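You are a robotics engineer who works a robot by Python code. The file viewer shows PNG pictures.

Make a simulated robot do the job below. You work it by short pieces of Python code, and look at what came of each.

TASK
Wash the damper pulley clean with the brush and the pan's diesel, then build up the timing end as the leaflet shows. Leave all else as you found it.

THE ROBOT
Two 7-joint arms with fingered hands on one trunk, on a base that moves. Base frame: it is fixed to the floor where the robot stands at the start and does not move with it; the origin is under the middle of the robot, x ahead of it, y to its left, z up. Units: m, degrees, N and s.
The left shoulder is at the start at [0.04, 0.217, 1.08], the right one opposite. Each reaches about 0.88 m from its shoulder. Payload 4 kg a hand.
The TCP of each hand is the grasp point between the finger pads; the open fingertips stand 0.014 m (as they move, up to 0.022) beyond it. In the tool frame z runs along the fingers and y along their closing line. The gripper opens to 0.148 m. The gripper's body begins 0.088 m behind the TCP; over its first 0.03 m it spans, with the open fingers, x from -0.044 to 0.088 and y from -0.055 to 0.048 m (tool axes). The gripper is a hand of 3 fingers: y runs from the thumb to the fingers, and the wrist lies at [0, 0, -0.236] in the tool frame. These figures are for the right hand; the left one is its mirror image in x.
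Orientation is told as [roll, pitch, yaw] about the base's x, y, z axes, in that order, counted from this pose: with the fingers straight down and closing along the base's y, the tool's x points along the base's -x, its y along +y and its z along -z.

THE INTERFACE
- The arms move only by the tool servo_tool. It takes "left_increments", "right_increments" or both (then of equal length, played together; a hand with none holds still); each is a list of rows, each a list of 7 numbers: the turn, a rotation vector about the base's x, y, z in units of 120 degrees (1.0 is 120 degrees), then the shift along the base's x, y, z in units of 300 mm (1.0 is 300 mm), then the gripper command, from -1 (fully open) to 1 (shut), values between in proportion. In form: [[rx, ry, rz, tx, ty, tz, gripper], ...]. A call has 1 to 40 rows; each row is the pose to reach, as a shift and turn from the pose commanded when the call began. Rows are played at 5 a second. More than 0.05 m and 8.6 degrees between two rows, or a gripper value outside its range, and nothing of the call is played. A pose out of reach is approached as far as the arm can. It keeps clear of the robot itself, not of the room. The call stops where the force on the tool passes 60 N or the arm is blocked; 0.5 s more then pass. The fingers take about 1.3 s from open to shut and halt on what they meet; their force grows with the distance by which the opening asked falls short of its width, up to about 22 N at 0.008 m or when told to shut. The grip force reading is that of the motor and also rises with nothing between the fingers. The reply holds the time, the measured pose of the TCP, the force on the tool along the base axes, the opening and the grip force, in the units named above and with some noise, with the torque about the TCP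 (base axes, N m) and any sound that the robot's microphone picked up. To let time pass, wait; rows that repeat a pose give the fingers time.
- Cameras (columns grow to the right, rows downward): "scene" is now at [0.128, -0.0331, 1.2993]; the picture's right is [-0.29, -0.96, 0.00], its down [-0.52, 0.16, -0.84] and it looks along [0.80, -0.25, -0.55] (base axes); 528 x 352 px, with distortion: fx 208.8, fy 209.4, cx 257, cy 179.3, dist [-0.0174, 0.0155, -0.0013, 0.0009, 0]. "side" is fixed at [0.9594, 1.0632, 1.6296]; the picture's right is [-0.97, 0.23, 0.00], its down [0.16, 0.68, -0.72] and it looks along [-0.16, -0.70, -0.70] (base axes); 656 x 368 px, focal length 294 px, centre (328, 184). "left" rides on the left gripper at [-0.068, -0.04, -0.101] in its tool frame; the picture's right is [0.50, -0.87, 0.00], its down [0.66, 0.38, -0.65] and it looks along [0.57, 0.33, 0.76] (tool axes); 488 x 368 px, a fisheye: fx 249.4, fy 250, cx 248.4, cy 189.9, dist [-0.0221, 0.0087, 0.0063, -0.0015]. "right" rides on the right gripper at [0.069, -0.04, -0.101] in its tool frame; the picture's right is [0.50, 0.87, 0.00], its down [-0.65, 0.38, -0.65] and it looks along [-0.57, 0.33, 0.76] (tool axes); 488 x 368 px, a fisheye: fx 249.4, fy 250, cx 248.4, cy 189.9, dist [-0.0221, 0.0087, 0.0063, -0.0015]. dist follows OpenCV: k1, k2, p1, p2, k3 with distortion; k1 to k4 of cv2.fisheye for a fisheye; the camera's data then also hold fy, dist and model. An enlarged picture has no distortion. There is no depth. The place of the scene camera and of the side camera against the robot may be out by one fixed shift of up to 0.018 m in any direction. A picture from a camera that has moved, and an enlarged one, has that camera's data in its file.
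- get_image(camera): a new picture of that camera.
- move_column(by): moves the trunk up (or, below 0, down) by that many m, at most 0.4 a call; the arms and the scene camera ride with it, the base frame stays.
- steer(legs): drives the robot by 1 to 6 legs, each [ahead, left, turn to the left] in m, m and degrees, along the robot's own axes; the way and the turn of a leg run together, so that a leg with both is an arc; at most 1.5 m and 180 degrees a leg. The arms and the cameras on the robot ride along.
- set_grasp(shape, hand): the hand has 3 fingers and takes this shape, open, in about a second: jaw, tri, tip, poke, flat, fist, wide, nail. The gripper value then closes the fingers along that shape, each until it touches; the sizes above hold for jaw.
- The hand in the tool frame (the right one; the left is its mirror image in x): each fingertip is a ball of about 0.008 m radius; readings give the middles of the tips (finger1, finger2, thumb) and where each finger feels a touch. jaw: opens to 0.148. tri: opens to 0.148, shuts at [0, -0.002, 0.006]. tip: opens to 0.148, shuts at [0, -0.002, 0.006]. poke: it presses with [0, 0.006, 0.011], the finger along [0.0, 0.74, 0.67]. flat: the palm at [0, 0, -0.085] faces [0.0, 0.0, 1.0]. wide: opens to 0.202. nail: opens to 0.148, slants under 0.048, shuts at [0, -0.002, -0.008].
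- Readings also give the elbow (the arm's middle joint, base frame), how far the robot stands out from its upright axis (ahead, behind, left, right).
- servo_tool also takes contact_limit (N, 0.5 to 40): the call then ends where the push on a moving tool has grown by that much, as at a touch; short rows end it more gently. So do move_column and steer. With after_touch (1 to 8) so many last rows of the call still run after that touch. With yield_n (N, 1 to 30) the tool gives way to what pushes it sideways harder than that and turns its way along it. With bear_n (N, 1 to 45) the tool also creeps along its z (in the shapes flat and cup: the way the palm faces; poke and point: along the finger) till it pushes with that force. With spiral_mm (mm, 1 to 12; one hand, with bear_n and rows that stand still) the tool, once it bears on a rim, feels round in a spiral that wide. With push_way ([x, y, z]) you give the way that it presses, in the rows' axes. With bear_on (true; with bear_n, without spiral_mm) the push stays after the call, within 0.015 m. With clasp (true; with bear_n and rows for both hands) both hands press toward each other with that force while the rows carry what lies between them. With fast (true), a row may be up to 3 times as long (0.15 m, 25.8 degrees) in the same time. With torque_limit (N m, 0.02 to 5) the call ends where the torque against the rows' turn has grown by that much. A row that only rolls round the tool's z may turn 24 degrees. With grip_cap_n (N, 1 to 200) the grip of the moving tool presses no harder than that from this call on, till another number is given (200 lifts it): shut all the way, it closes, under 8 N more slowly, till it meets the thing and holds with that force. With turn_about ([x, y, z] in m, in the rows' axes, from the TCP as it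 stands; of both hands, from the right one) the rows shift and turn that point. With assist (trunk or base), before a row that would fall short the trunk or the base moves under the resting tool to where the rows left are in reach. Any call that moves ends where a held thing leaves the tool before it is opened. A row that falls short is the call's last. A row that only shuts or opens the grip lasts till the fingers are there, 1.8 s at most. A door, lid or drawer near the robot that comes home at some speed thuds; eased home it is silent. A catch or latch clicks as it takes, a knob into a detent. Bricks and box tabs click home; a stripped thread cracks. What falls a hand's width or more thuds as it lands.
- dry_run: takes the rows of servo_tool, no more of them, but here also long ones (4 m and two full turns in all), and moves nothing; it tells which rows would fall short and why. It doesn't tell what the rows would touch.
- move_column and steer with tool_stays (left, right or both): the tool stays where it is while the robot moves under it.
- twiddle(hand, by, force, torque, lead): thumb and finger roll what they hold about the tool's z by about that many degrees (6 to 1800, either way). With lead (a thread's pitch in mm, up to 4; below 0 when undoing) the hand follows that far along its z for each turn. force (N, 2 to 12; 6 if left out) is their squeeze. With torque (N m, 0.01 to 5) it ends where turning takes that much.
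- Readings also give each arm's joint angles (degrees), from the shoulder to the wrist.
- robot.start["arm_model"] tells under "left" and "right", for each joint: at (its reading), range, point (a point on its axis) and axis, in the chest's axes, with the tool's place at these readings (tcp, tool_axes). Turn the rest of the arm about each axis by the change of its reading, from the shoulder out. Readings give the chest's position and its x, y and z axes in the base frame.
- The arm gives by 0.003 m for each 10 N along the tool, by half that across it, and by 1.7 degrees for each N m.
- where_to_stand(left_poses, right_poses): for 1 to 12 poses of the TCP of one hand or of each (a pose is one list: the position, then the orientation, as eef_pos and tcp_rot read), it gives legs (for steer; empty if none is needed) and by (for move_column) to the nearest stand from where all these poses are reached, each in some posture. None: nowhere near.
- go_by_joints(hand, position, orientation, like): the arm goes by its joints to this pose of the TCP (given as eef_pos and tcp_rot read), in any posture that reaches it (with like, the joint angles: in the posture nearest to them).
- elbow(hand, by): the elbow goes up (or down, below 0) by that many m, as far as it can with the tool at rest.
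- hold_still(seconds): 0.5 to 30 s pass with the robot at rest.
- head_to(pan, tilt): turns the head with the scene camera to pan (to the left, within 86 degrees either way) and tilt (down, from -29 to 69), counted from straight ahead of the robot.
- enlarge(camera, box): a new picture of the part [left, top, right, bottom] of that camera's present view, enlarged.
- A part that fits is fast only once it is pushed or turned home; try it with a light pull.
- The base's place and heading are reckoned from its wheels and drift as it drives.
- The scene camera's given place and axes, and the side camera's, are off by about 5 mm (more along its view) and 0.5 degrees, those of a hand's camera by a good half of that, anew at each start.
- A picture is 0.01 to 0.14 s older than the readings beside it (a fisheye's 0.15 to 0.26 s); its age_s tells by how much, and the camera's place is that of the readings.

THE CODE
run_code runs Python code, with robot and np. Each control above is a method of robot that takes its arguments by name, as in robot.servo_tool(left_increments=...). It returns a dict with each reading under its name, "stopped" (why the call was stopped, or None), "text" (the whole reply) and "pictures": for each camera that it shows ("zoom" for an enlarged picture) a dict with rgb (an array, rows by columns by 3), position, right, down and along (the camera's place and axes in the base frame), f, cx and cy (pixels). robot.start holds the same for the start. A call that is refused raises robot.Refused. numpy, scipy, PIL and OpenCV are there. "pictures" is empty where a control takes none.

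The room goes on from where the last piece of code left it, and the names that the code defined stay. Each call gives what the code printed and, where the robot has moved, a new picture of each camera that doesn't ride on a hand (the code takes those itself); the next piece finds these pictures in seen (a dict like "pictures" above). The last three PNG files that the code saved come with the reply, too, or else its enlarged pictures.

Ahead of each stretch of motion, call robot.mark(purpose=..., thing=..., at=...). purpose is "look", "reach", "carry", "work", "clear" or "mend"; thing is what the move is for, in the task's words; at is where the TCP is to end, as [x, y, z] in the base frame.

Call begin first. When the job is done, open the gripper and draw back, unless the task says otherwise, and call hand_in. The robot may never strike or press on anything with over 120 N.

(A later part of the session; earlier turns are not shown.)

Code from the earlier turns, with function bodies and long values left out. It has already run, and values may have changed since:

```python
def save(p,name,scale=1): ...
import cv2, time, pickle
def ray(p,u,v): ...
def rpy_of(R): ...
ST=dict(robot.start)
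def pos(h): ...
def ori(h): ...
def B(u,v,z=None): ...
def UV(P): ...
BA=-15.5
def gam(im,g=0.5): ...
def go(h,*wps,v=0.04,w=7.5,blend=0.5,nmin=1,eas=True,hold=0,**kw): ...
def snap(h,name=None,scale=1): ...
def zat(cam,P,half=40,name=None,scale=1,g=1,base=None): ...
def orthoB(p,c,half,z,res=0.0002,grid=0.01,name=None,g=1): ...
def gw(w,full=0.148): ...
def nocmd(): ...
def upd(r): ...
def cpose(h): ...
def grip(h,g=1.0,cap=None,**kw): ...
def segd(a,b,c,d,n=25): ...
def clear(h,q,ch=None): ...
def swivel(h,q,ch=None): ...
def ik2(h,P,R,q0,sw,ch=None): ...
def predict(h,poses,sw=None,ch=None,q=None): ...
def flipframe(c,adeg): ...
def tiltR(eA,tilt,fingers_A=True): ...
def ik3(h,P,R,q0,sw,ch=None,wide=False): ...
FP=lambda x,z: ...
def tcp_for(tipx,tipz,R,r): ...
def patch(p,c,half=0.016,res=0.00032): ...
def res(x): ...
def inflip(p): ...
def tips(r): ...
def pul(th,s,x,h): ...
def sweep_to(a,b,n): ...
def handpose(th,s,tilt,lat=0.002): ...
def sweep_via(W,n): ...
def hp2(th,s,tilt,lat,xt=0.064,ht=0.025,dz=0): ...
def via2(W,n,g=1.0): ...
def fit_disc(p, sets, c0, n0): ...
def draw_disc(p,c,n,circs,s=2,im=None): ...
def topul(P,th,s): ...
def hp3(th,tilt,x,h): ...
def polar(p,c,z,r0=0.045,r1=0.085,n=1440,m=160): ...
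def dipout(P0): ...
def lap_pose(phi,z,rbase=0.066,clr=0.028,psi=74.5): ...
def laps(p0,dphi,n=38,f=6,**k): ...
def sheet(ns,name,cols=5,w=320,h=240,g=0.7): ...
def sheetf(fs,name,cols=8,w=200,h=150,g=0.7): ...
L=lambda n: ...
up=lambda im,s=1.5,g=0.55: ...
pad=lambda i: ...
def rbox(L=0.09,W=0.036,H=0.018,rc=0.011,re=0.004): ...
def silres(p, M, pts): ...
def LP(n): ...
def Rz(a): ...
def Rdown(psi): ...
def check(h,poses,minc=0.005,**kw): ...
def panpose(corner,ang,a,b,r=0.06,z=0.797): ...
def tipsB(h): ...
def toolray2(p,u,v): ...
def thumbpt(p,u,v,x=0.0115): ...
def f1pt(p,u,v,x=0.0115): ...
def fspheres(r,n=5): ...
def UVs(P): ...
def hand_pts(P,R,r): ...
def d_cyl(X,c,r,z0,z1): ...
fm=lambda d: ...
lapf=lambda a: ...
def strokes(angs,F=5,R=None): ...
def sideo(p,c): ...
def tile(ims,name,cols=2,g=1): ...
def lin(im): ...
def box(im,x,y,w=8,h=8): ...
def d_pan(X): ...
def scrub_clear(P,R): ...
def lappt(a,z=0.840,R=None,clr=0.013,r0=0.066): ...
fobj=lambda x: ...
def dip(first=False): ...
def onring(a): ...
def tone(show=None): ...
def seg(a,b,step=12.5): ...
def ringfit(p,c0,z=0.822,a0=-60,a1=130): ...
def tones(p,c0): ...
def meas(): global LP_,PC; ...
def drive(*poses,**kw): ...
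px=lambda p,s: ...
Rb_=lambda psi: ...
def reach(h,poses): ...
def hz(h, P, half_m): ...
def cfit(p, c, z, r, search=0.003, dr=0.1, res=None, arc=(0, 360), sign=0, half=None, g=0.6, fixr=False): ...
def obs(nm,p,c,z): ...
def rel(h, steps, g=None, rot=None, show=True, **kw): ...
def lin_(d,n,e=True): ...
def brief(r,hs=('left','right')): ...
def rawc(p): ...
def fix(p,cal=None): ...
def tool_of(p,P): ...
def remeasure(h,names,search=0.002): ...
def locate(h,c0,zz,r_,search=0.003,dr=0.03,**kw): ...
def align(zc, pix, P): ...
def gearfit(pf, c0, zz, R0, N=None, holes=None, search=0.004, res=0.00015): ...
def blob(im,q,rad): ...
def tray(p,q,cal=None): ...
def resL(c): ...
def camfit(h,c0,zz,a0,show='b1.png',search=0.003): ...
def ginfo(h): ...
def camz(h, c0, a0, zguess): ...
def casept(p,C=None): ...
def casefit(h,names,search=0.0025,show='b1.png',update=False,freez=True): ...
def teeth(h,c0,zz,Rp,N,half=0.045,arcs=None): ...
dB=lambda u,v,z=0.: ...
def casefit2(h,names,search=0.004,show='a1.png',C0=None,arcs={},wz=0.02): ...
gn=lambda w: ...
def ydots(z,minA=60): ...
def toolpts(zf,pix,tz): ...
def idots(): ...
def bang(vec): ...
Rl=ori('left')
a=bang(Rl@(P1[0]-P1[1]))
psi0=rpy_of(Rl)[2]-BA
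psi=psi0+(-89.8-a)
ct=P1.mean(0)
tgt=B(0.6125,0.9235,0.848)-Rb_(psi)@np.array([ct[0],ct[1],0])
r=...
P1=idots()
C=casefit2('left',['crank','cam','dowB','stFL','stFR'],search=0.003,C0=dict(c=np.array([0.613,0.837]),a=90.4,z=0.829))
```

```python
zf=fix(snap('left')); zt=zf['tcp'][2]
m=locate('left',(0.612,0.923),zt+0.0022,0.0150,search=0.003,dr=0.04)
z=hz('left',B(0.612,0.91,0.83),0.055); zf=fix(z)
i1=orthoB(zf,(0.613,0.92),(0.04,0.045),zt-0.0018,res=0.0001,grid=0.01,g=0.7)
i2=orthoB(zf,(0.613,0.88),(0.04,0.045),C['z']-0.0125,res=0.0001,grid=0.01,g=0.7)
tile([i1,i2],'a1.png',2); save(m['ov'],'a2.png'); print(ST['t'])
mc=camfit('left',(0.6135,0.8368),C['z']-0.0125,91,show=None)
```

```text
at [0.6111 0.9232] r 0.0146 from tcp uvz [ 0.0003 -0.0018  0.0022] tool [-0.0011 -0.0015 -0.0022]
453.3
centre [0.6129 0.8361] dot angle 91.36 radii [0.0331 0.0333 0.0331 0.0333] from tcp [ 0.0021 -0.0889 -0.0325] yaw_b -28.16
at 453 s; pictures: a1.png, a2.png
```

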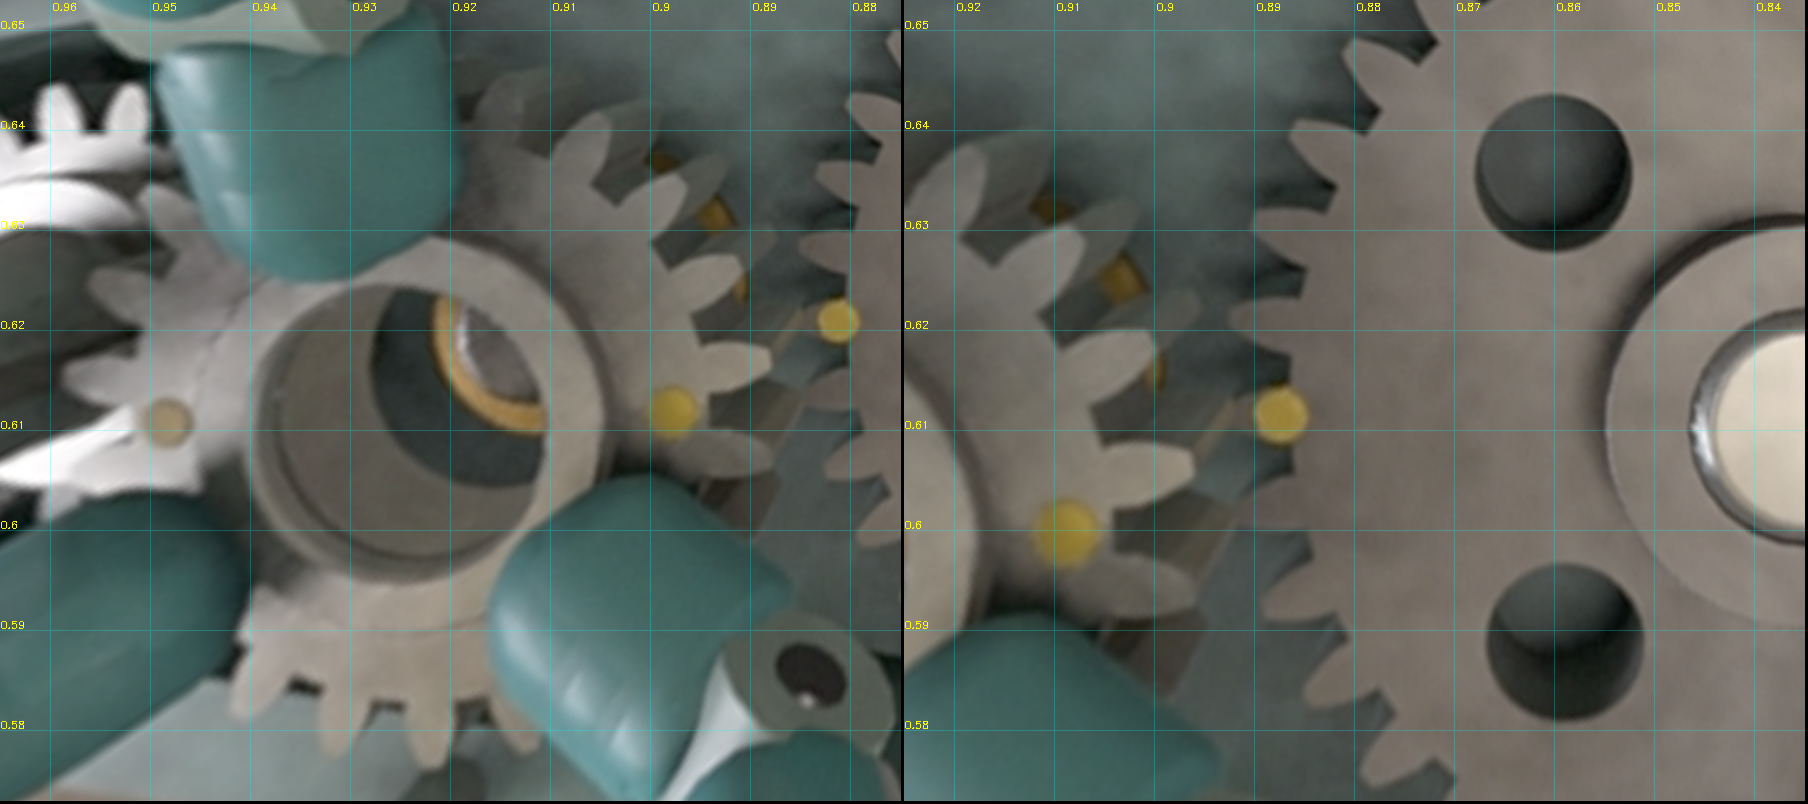

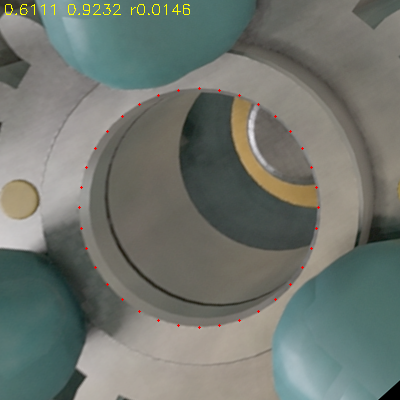

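```python
st=[dB(0.001,0.0002,-0.003),dB(0.0014,0.0002,-0.007)]+[dB(0.0014,0.0002,-0.007-0.004*k) for k in range(1,8)]
r=rel('left',st,g=1.0,rot=[[0,0,-1.5]]+[[0,0,-2.8]]*8,contact_limit=3)
z=hz('left',B(0.612,0.91,0.82),0.055); zf=fix(z); print(UV(zf['tcp']))
save(orthoB(zf,(0.613,0.92),(0.04,0.055),zf['tcp'][2]-0.0018,res=0.0001,grid=0.01,g=0.6),'a1.png')
zs=zat('scene',B(0.612,0.922,0.82)+np.array([0,0,0.0145]),(40,27),'a3.png',g=0.7,scale=2)
```

```text
t=454.9 stop=stopped in row 5 (left hand): the force on the tool changed by as much as w
 left uvz=[0.6118 0.9253 0.8368] rot=[0.0, -0.3, -46.7] F=[-0.1, -0.2, -2.4] T=[0.0, 0.03, 0.01] w=0.0326 gf=12.6 el=[0.58 1.2  1.12]
   touch=[[-0.0185, 0.0086, 0.0001], [0.0168, 0.0093, -0.001], [-0.0015, -0.0222, -0.0017]]
[0.6131 0.9253 0.8374]
at 455 s; pictures: scene, side, a1.png, a3.png
```

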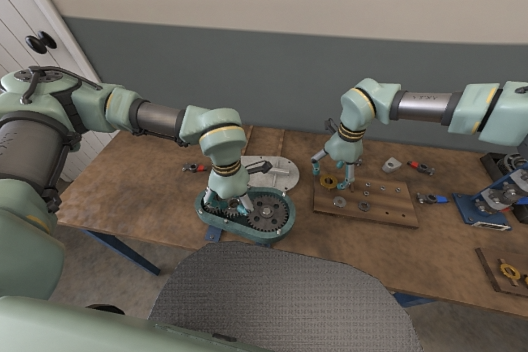

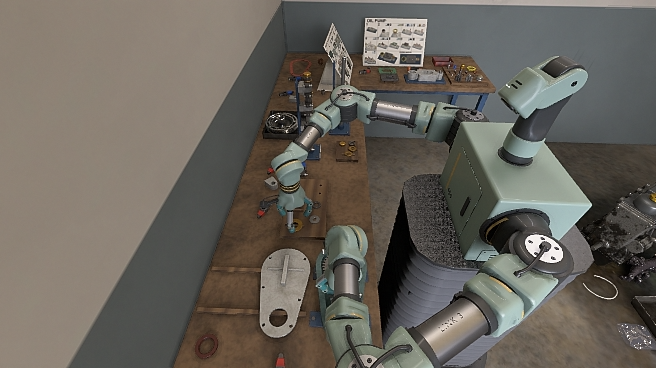

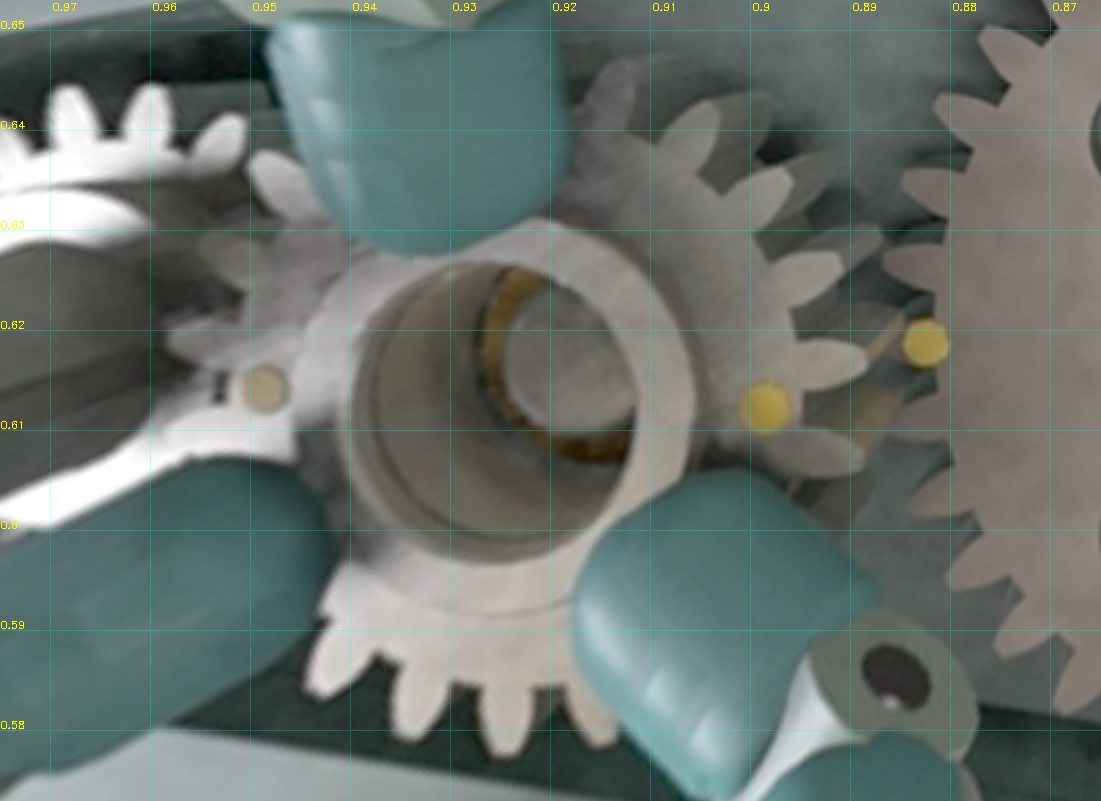

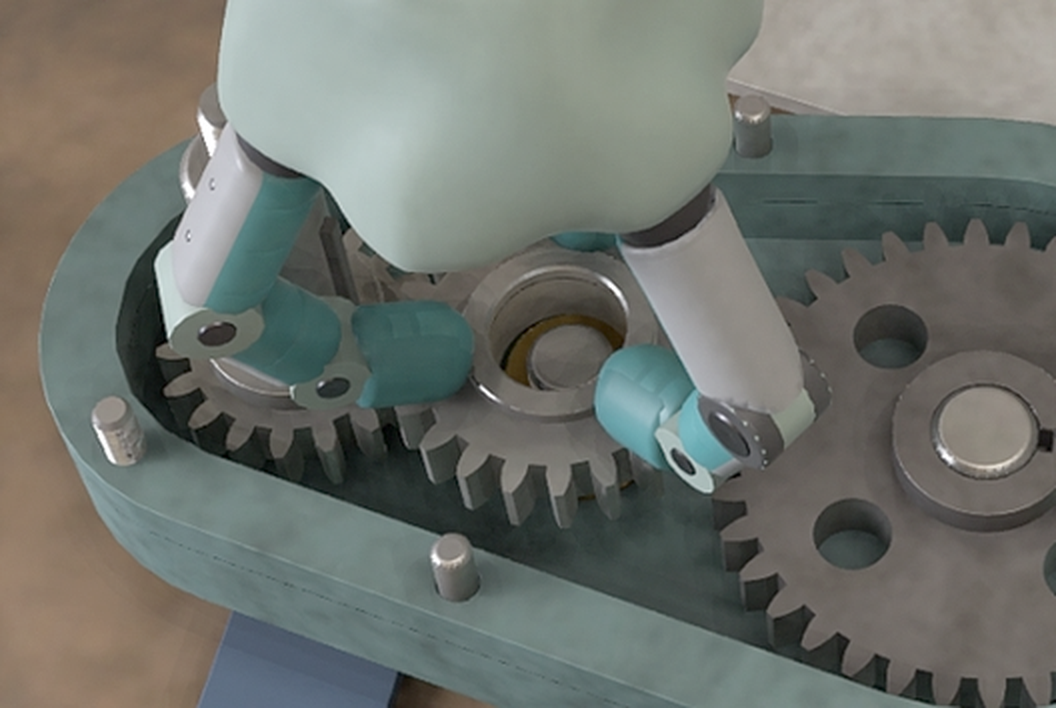

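```python
zt=zf['tcp'][2]
C=casefit2('left',['crank','cam','dowB','stFR'],search=0.003,C0=dict(c=np.array([0.613,0.837]),a=90.4,z=0.829),show=None)
m=locate('left',(0.613,0.9235),zt+0.0018,0.0150,search=0.002,dr=0.03,fixr=True)
m1=locate('left',(0.613,0.9225),C['z']-0.0015,0.0075,search=0.002,dr=0.06,arc=(40,220))
m2=locate('left',(0.613,0.9225),C['z']-0.007,0.0137,search=0.002,dr=0.03,arc=(70,200),fixr=True)
m3=locate('left',(0.613,0.9235),zt-0.0128,0.0143,search=0.002,dr=0.03,arc=(70,200),fixr=True)
tile([m['ov'],m1['ov'],m2['ov'],m3['ov']],'a1.png',4,g=0.8)
```

```text
case [0.6147 0.8361] a 90.29 z 0.8286 res mm [0.28 0.06 0.71 0.51] tcp [0.6131 0.9253 0.8374]
at [0.6127 0.9244] r 0.0150 from tcp uvz [-0.0004 -0.0009  0.0018] tool [-0.0002 -0.001  -0.0018]
at [0.6144 0.9216] r 0.0088 from tcp uvz [ 0.0012 -0.0037 -0.0103] tool [-0.0029 -0.0025  0.0103]
at [0.6138 0.9222] r 0.0137 from tcp uvz [ 0.0007 -0.0031 -0.0158] tool [-0.0022 -0.0023  0.0158]
at [0.6143 0.9211] r 0.0143 from tcp uvz [ 0.0012 -0.0042 -0.0128] tool [-0.0031 -0.0029  0.0128]
at 455 s; pictures: a1.png
```

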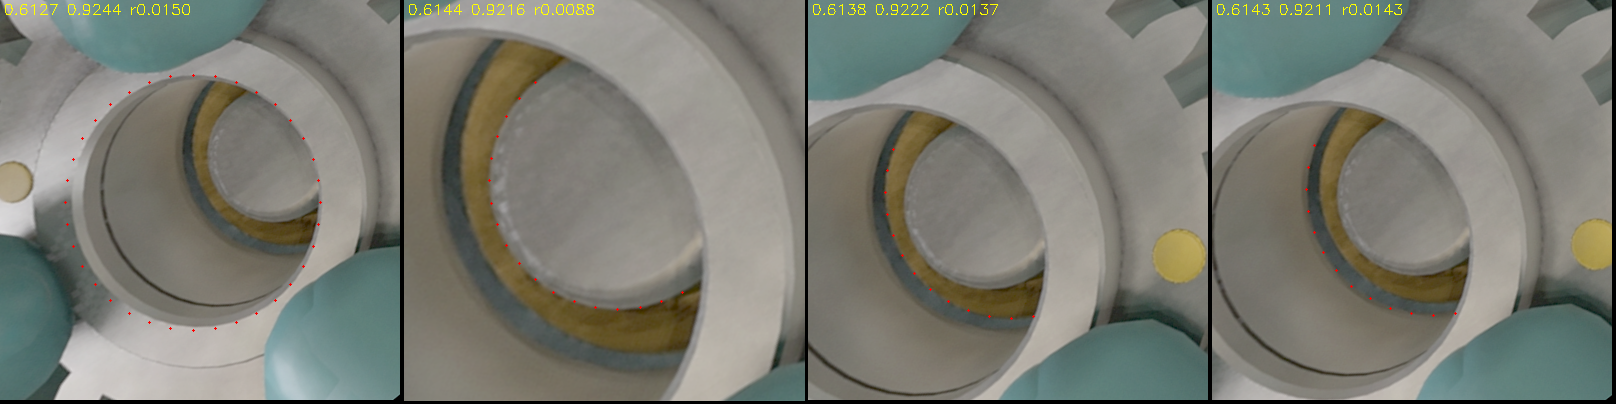

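```python
st=[dB(0.0007,-0.0016,0.0003),dB(0.0007,-0.0016,-0.001)]+[dB(0.0007,-0.0016,-0.001-0.003*k) for k in range(1,9)]
r=rel('left',st,g=1.0,contact_limit=3.5)
z=hz('left',B(0.612,0.91,0.82),0.055); zf=fix(z); print(UV(zf['tcp']))
save(orthoB(zf,(0.613,0.92),(0.04,0.055),zf['tcp'][2]-0.0018,res=0.0001,grid=0.01,g=0.6),'a1.png')
zs=zat('scene',B(0.612,0.922,0.82)+np.array([0,0,0.0145]),(40,27),'a3.png',g=0.7,scale=2)
```

```text
t=456.3 stop=stopped in row 5 (left hand): the force on the tool changed by as much as w
 left uvz=[0.613  0.9232 0.8368] rot=[0.0, -0.2, -46.7] F=[-0.4, -0.5, -1.3] T=[0.0, 0.01, -0.01] w=0.033 gf=12.0 el=[0.58 1.2  1.12]
   touch=[[-0.019, 0.0078, 0.0002], [0.0157, 0.0087, -0.0017], [-0.0011, -0.0221, -0.0009]]
[0.6139 0.9225 0.8374]
at 456 s; pictures: scene, side, a1.png, a3.png
```

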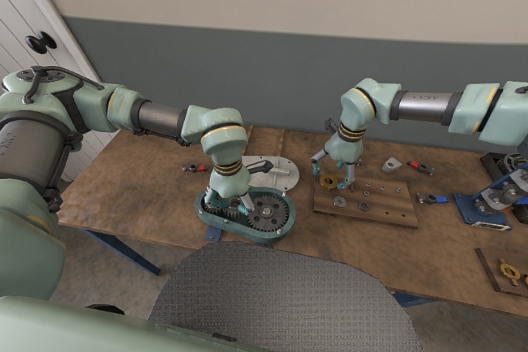

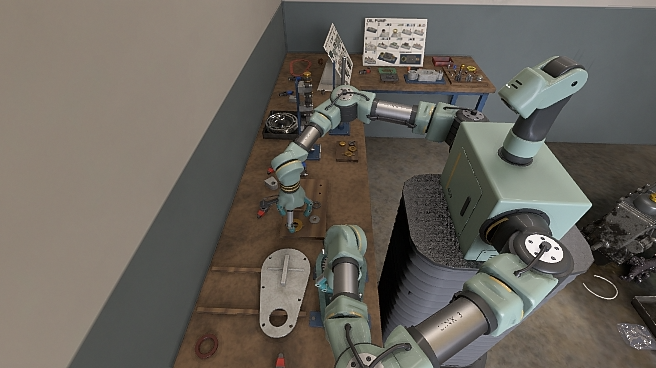

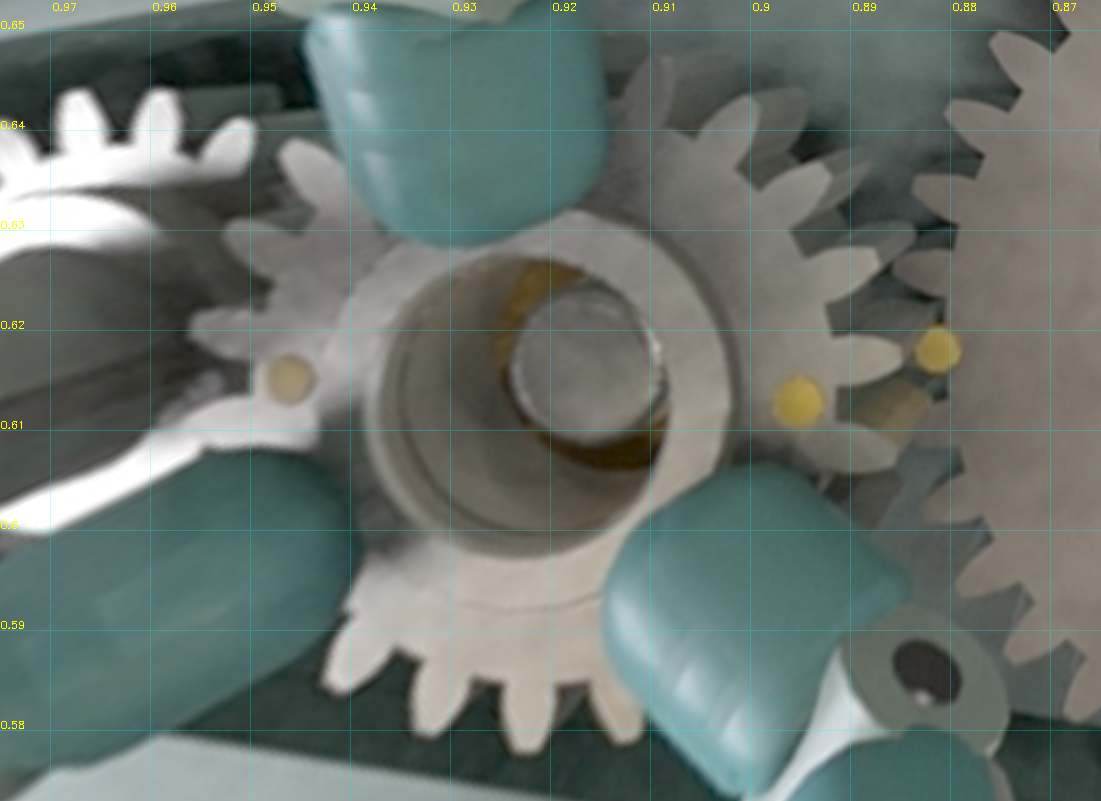

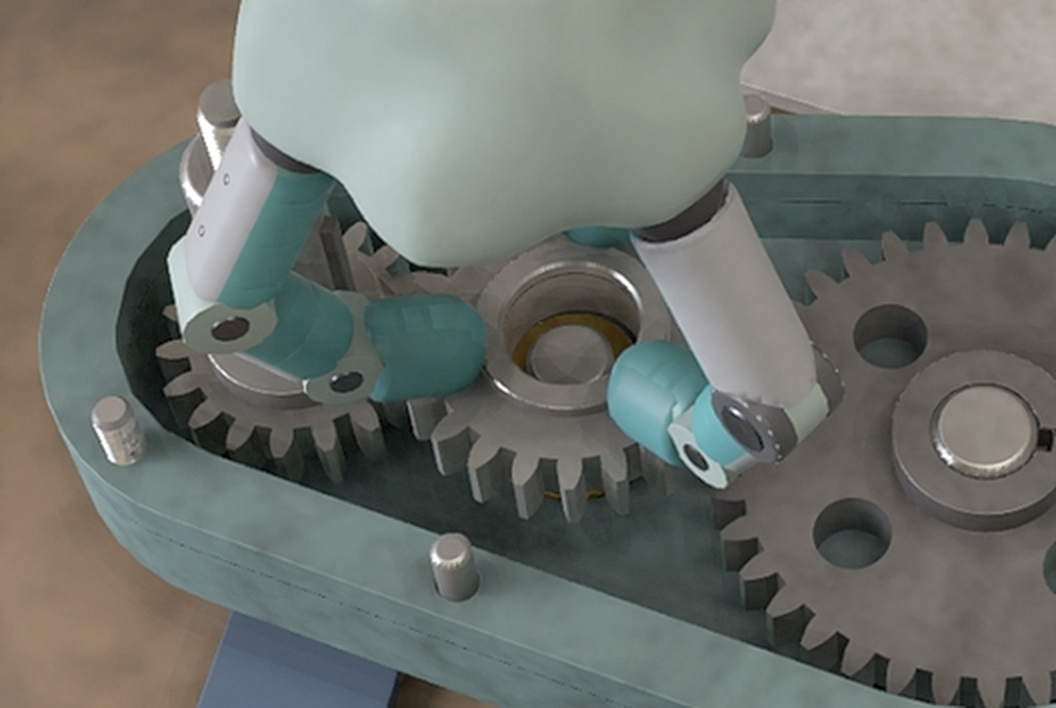

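```python
st=[dB(-0.0001*k,0.0003*k,0) for k in range(1,5)]+[dB(-0.0004,0.0012,0)]*4
r=rel('left',st,g=1.0,bear_n=2)
z=hz('left',B(0.612,0.91,0.82),0.055); zf=fix(z); print(UV(zf['tcp']))
save(orthoB(zf,(0.613,0.92),(0.04,0.055),zf['tcp'][2]-0.0008,res=0.0001,grid=0.01,g=0.6),'a1.png')
zs=zat('scene',B(0.612,0.922,0.82)+np.array([0,0,0.0145]),(40,27),'a3.png',g=0.7,scale=2)
```

```text
t=458.4 stop=None
 left uvz=[0.6124 0.9242 0.8303] rot=[0.0, -0.3, -46.7] F=[0.46, -0.07, -2.92] T=[-0.02, -0.05, 0.01] w=0.0324 gf=11.2 el=[0.58 1.2  1.12]
   touch=[[-0.019, 0.0079, 0.0001], [0.0167, 0.0096, -0.0009], [-0.0005, -0.0214, -0.0004]]
[0.6135 0.9247 0.8325]
at 458 s; pictures: scene, side, a1.png, a3.png
```

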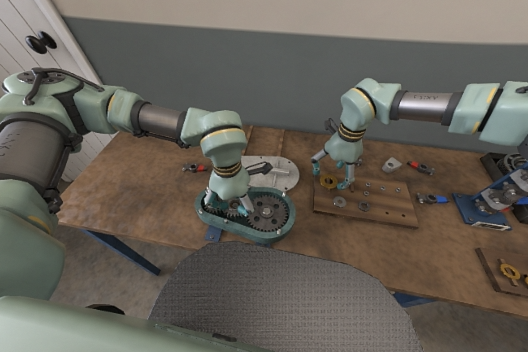

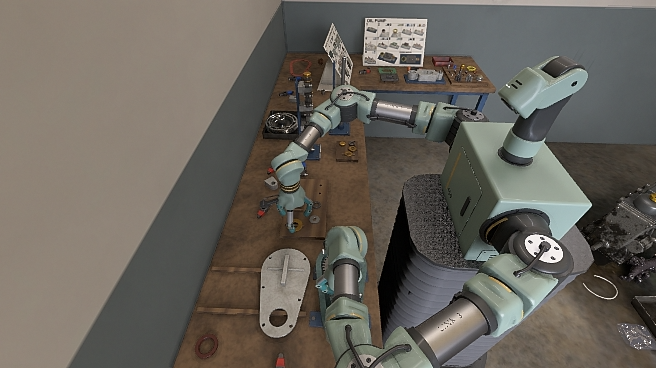

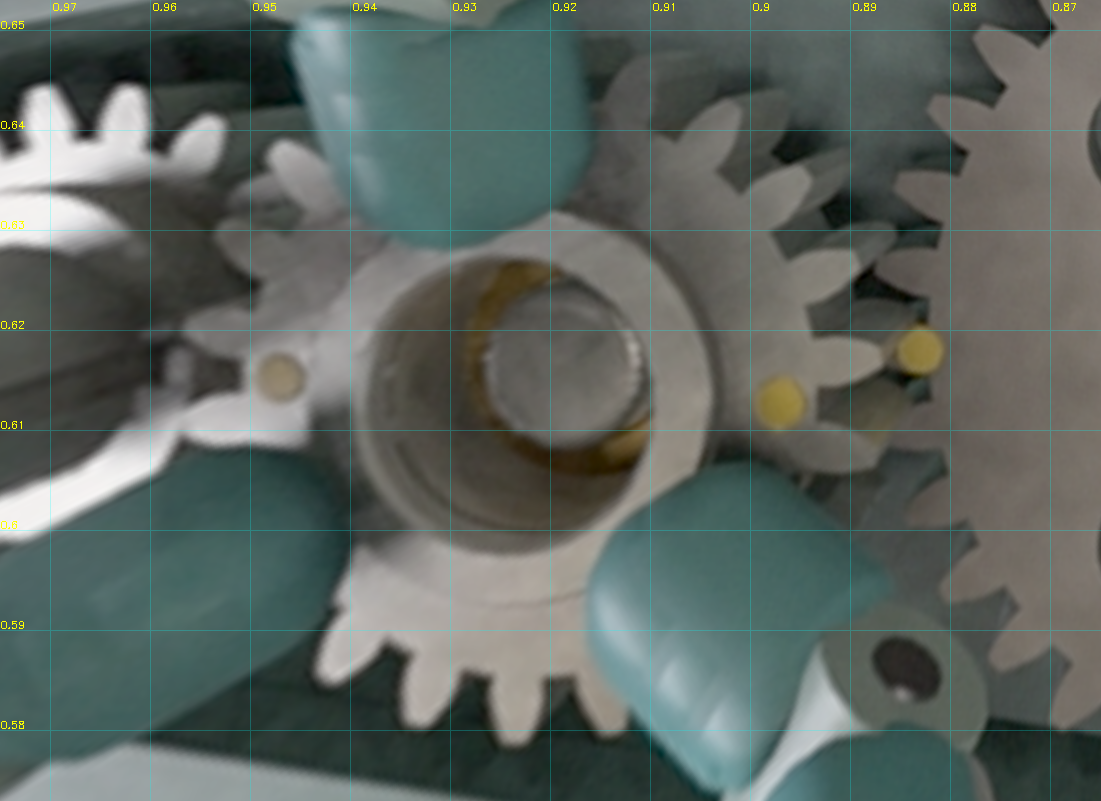

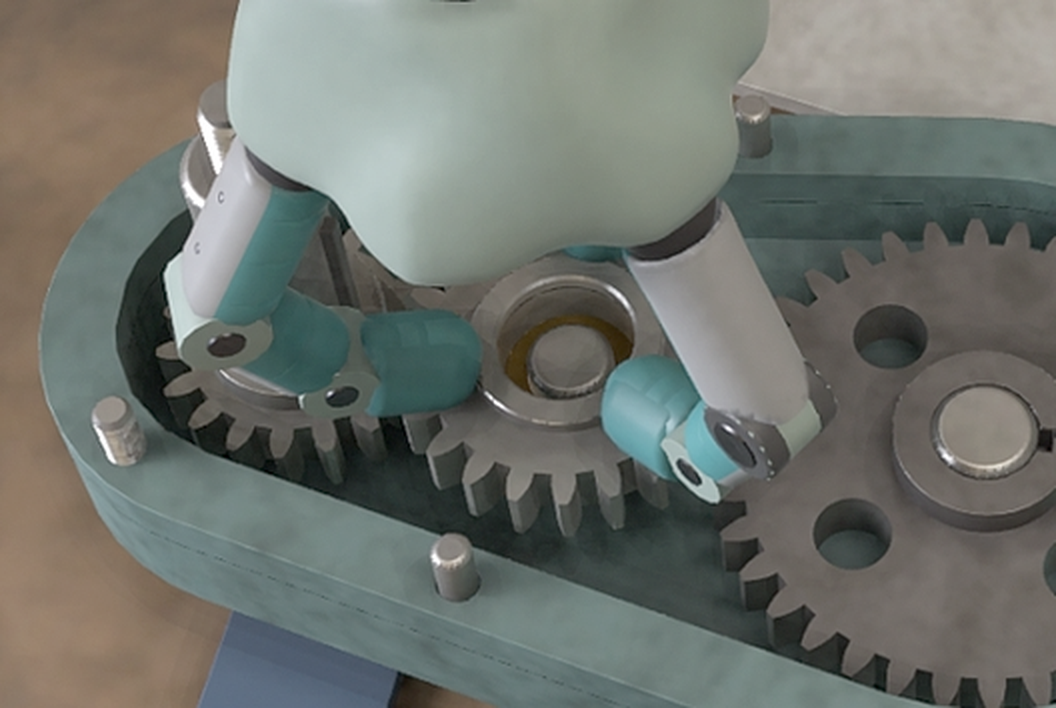

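```python
st=[dB(0,0,0),dB(0,0,-0.001)]+[dB(0,0,-0.001-0.0025*k) for k in range(1,8)]
r=rel('left',st,g=1.0,rot=[[0,0,1.3]]*9,contact_limit=5)
z=hz('left',B(0.612,0.91,0.82),0.055); zf=fix(z); print(UV(zf['tcp']))
save(orthoB(zf,(0.613,0.92),(0.04,0.055),zf['tcp'][2]-0.0008,res=0.0001,grid=0.01,g=0.6),'a1.png')
zs=zat('scene',B(0.612,0.922,0.82)+np.array([0,0,0.0145]),(40,27),'a3.png',g=0.7,scale=2)
```

```text
t=460.9 stop=stopped in row 9 (left hand): the force on the tool changed by as much as w
 left uvz=[0.6128 0.9248 0.8188] rot=[-0.1, -0.5, -45.2] F=[0.5, -0.2, -1.1] T=[-0.03, -0.13, 0.01] w=0.0327 gf=12.0 el=[0.58 1.2  1.11]
   touch=[[-0.0191, 0.0086, -0.0012], [0.0153, 0.0095, -0.0012], [0.0004, -0.0213, -0.0012]]
[0.613  0.9256 0.8203]
at 461 s; pictures: scene, side, a1.png, a3.png
```

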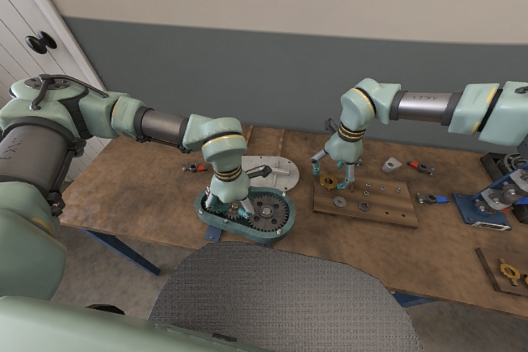

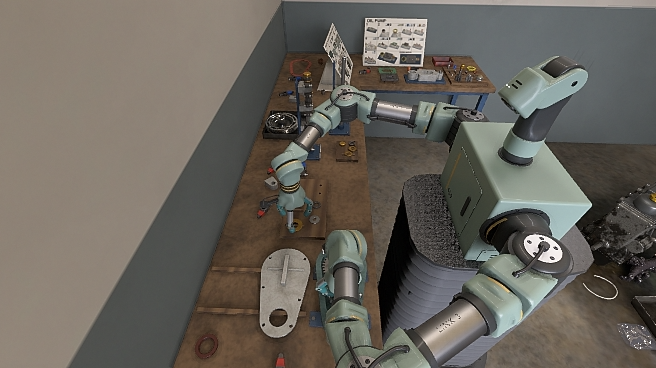

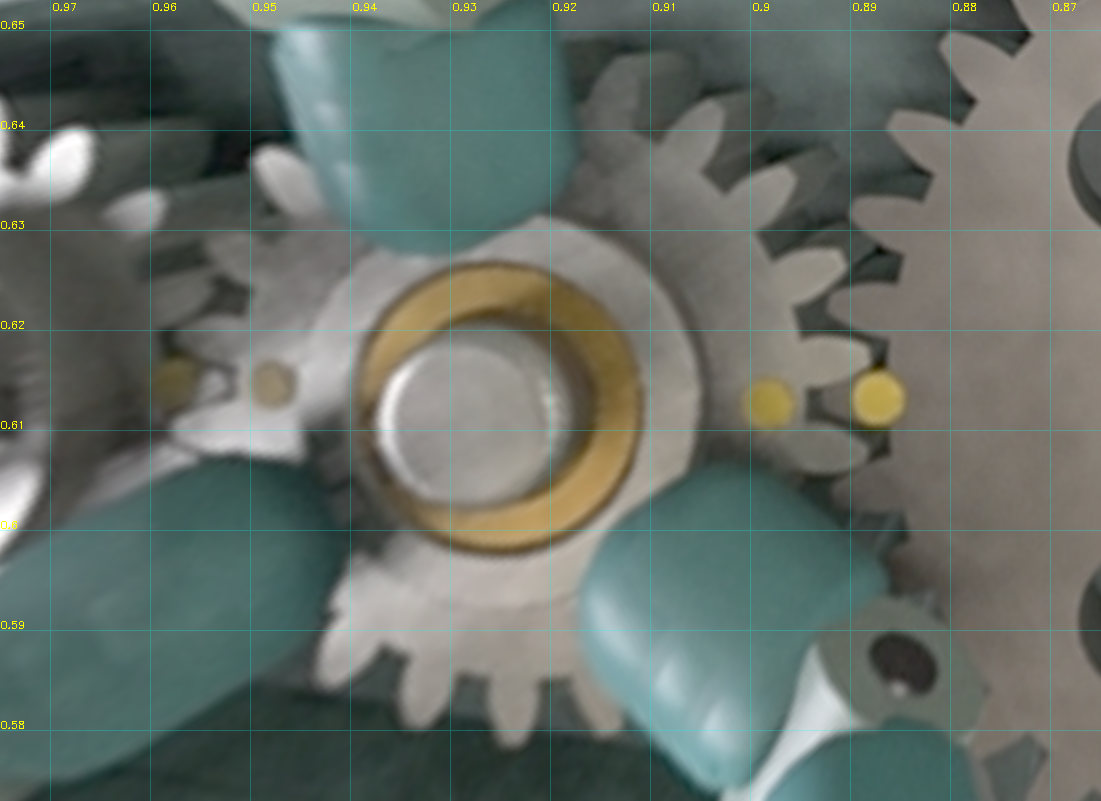

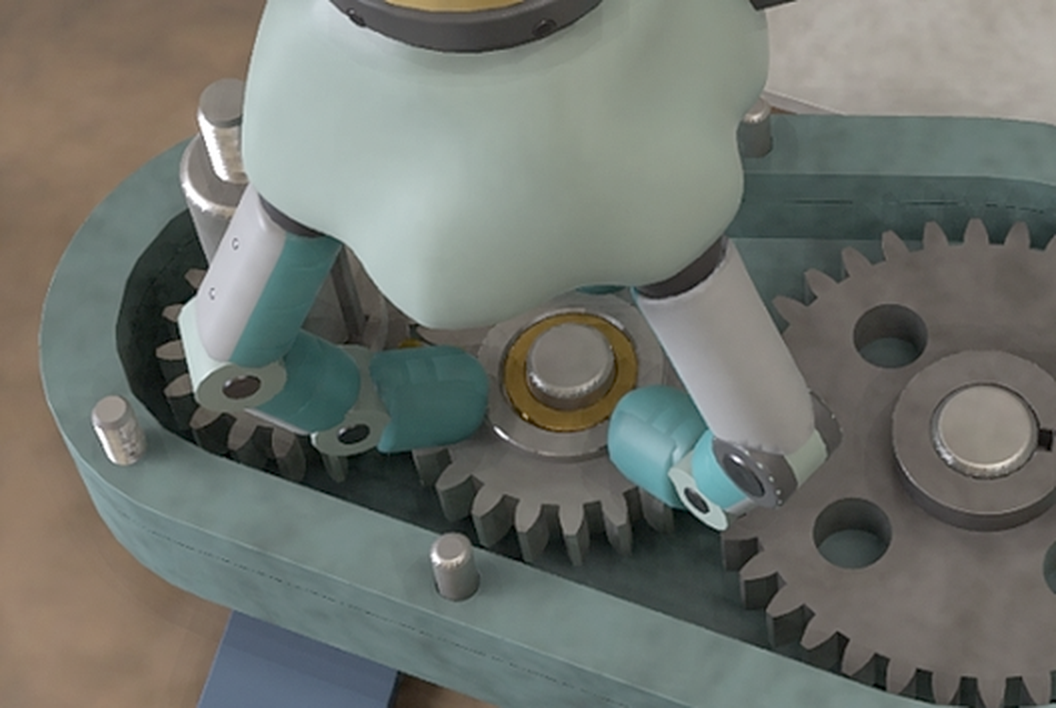

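```python
robot.mark(purpose='clear',thing='idler gear',at=list(B(0.62,1.2,0.95)))
r=rel('left',[[0,0,0],[0,0,0],[0,0,0.001]],g=[gn(0.034),gn(0.040),gn(0.042)],show=False)
Pl,Rl0=cpose('left')
r=go('left',(Pl+dB(0,-0.003,0.06),Rl0,gn(0.042)),(B(0.614,0.93,0.935),Rl0,gn(0.042)),(B(0.62,1.05,0.95),Rb_(-20),gn(0.042)),(B(0.64,1.25,0.95),Rb_(0),gn(0.042)))
zs=zat('scene',B(0.612,0.922,0.82)+np.array([0,0,0.0145]),(40,27),'a3.png',g=0.7,scale=2)
m=locate('right',(0.78,0.661),0.787,0.029,search=0.004,dr=0.06)
m1=locate('right',(0.78,0.661),0.787,0.0135,search=0.004,dr=0.06)
zf=m['zf']
tile([orthoB(zf,m['c'],0.045,0.787,res=0.0001,grid=0.01,g=0.8),m['ov']],'a1.png',2)
```

```text
t=466.3 stop=None
 left uvz=[0.6388 1.2502 0.9507] rot=[0.0, 0.1, -15.5] F=[0.1, 0.1, 0.3] T=[-0.01, 0.01, 0.01] w=0.0427 gf=0.0 el=[0.37 1.35 1.17]
at [0.7789 0.6618] r 0.0279 from tcp uvz [ 0.0005 -0.0003 -0.0395] tool [0.0005 0.0001 0.0395]
at [0.7788 0.6618] r 0.0133 from tcp uvz [ 0.0004 -0.0003 -0.0395] tool [0.0004 0.0002 0.0395]
at 466 s; pictures: scene, side, a3.png, a1.png
```

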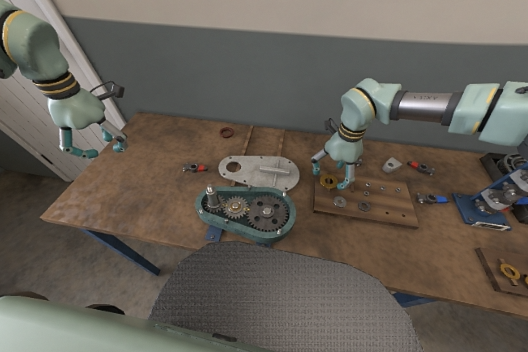

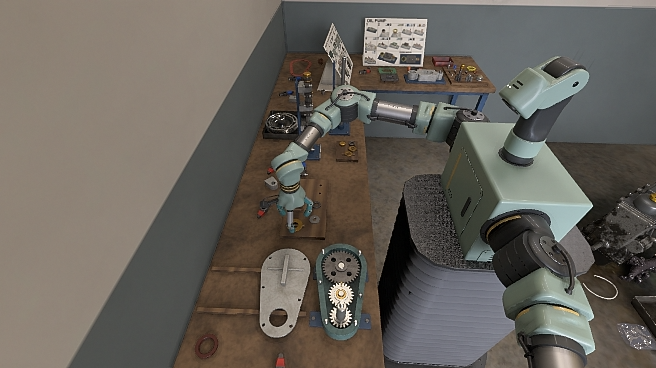

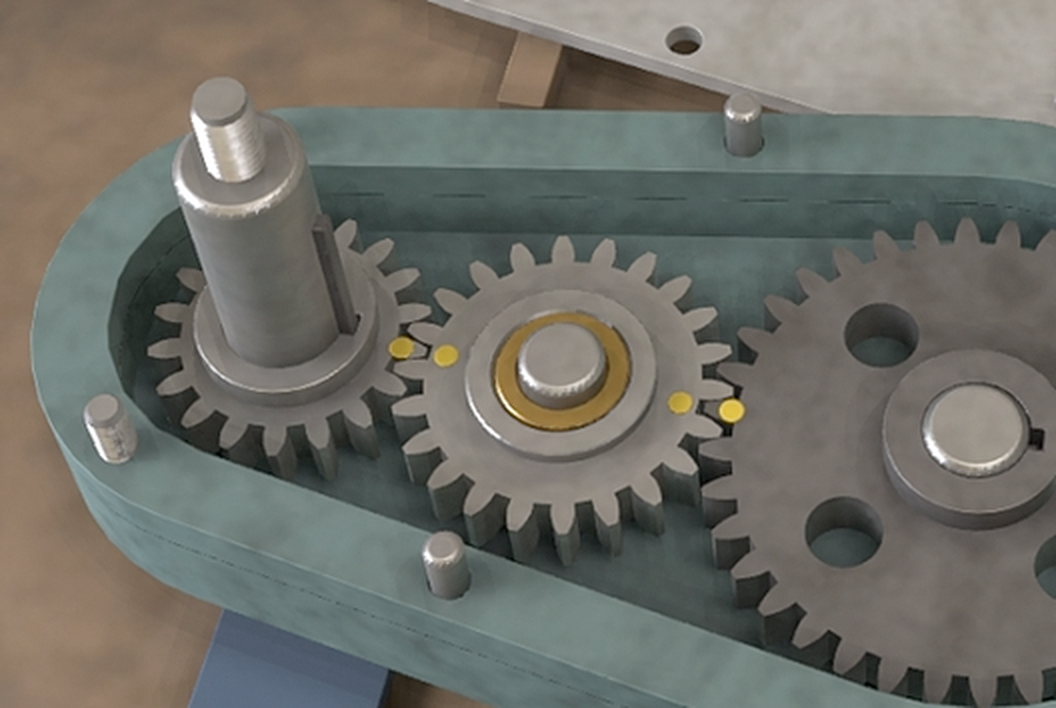

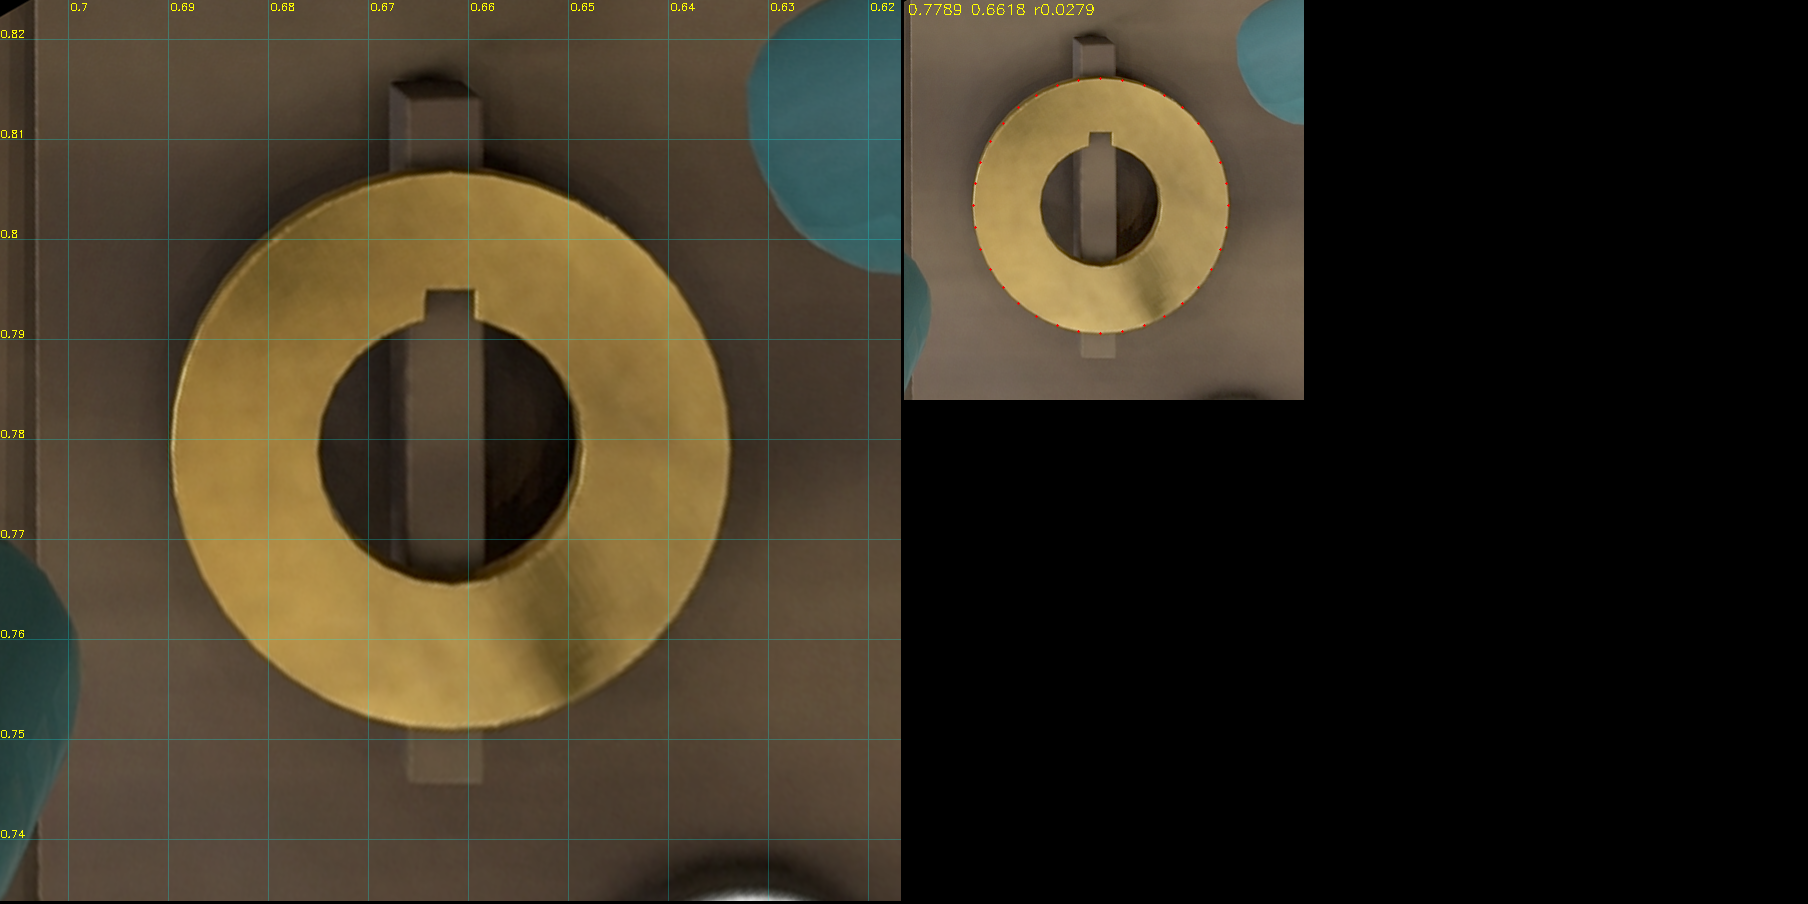

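```python
robot.mark(purpose='reach',thing='slinger',at=list(B(0.7785,0.6615,0.791)))
r=rel('right',lin_(dB(0.0,-0.0006,-0.030),5),g=gw(0.066),show=False)
r=rel('right',lin_([0,0,-0.009],4,False),contact_limit=2.0)
r=grip('right',1.0,cap=6); ginfo('right')
save(gam(hz('right',pos('right'),0.04)['rgb'],0.8),'a1.png',2)
```

```text
t=469.1 stop=stopped in row 4 (right hand): the force on the tool changed by as much as 
 right uvz=[0.7794 0.6618 0.7911] rot=[0.4, -0.1, 164.3] F=[-0.4, -0.3, 0.1] T=[-0.06, 0.01, 0.0] w=0.0659 gf=0.1 el=[0.61 0.46 1.12]
   touch=[[0.0372, 0.0179, 0.0155], [-0.0359, 0.0202, 0.0154], None]
t=470.4 stop=None
 right uvz=[0.7789 0.6618 0.791 ] rot=[0.3, 0.0, 164.3] F=[0.02, -0.34, 1.31] T=[0.01, -0.06, 0.01] w=0.0524 gf=6.4 el=[0.61 0.46 1.12]
   touch=[[0.0248, 0.0143, 0.0056], [-0.0252, 0.0135, 0.0054], [-0.0004, -0.0266, 0.0057]]
  tips [[0.0297, 0.0174, 0.0054], [-0.0302, 0.0171, 0.0049], [0.0005, -0.0319, 0.0058]]
at 470 s; pictures: scene, side, a1.png
```

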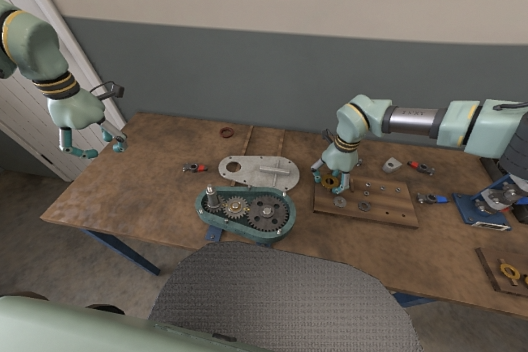

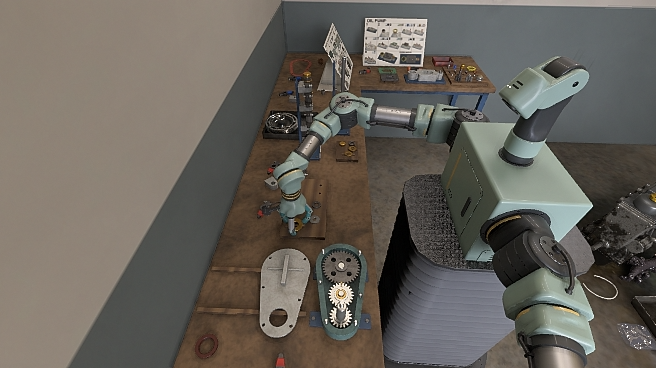

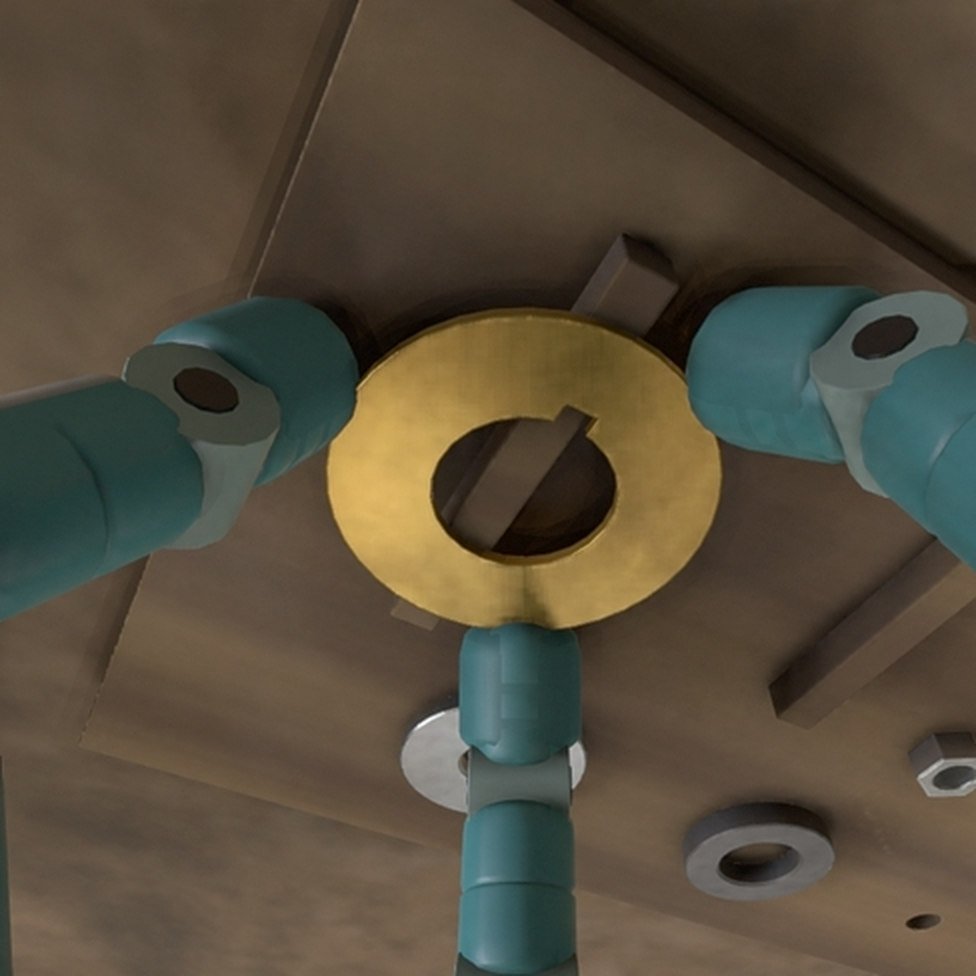

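```python
robot.mark(purpose='carry',thing='slinger',at=list(B(0.612,0.981,0.843)))
r=go('right',(B(0.779,0.665,0.85),Rb_(175),1),(B(0.68,0.85,0.93),Rb_(120),1),(B(0.6125,0.975,0.937),Rb_(90.3),1),(B(0.6125,0.9815,0.92),Rb_(90.3),1),(B(0.6125,0.9815,0.893),Rb_(90.3),1),hold=3)
zf=fix(snap('right')); zt=zf['tcp'][2]
m=locate('right',UV(zf['tcp'])[:2],zt-0.0045,0.028,search=0.003,dr=0.03)
C=casefit2('right',['crank','cam','idler','dowB'],search=0.004,C0=dict(c=np.array([0.613,0.836]),a=90.4,z=0.829))
z=hz('right',zf['tcp'],0.04); zf=fix(z)
save(orthoB(zf,m['c'],0.04,zt-0.0045,res=0.0001,grid=0.01,g=0.7),'a2.png')
print('crank',UV(casept((0.1448,0,0),C)))
```

```text
t=474.3 stop=None
 right uvz=[0.6116 0.9808 0.8937] rot=[-0.2, 0.2, 75.0] F=[-0.01, -0.14, -0.93] T=[0.05, 0.04, -0.03] w=0.0518 gf=5.9 el=[0.6  0.7  1.16]
   touch=[[0.0251, 0.0131, 0.0051], [-0.0236, 0.0137, 0.0045], [-0.001, -0.0262, 0.0066]]
at [0.6095 0.9823] r 0.0278 from tcp uvz [-0.0018  0.0002 -0.0045] tool [-0.0002  0.0018  0.0045]
case [0.6091 0.8353] a 88.19 z 0.8317 res mm [0.17 2.   3.1  2.79] tcp [0.6113 0.9822 0.8929]
crank [0.6137 0.9801 0.8317]
at 474 s; pictures: scene, side, a1.png, a2.png
```

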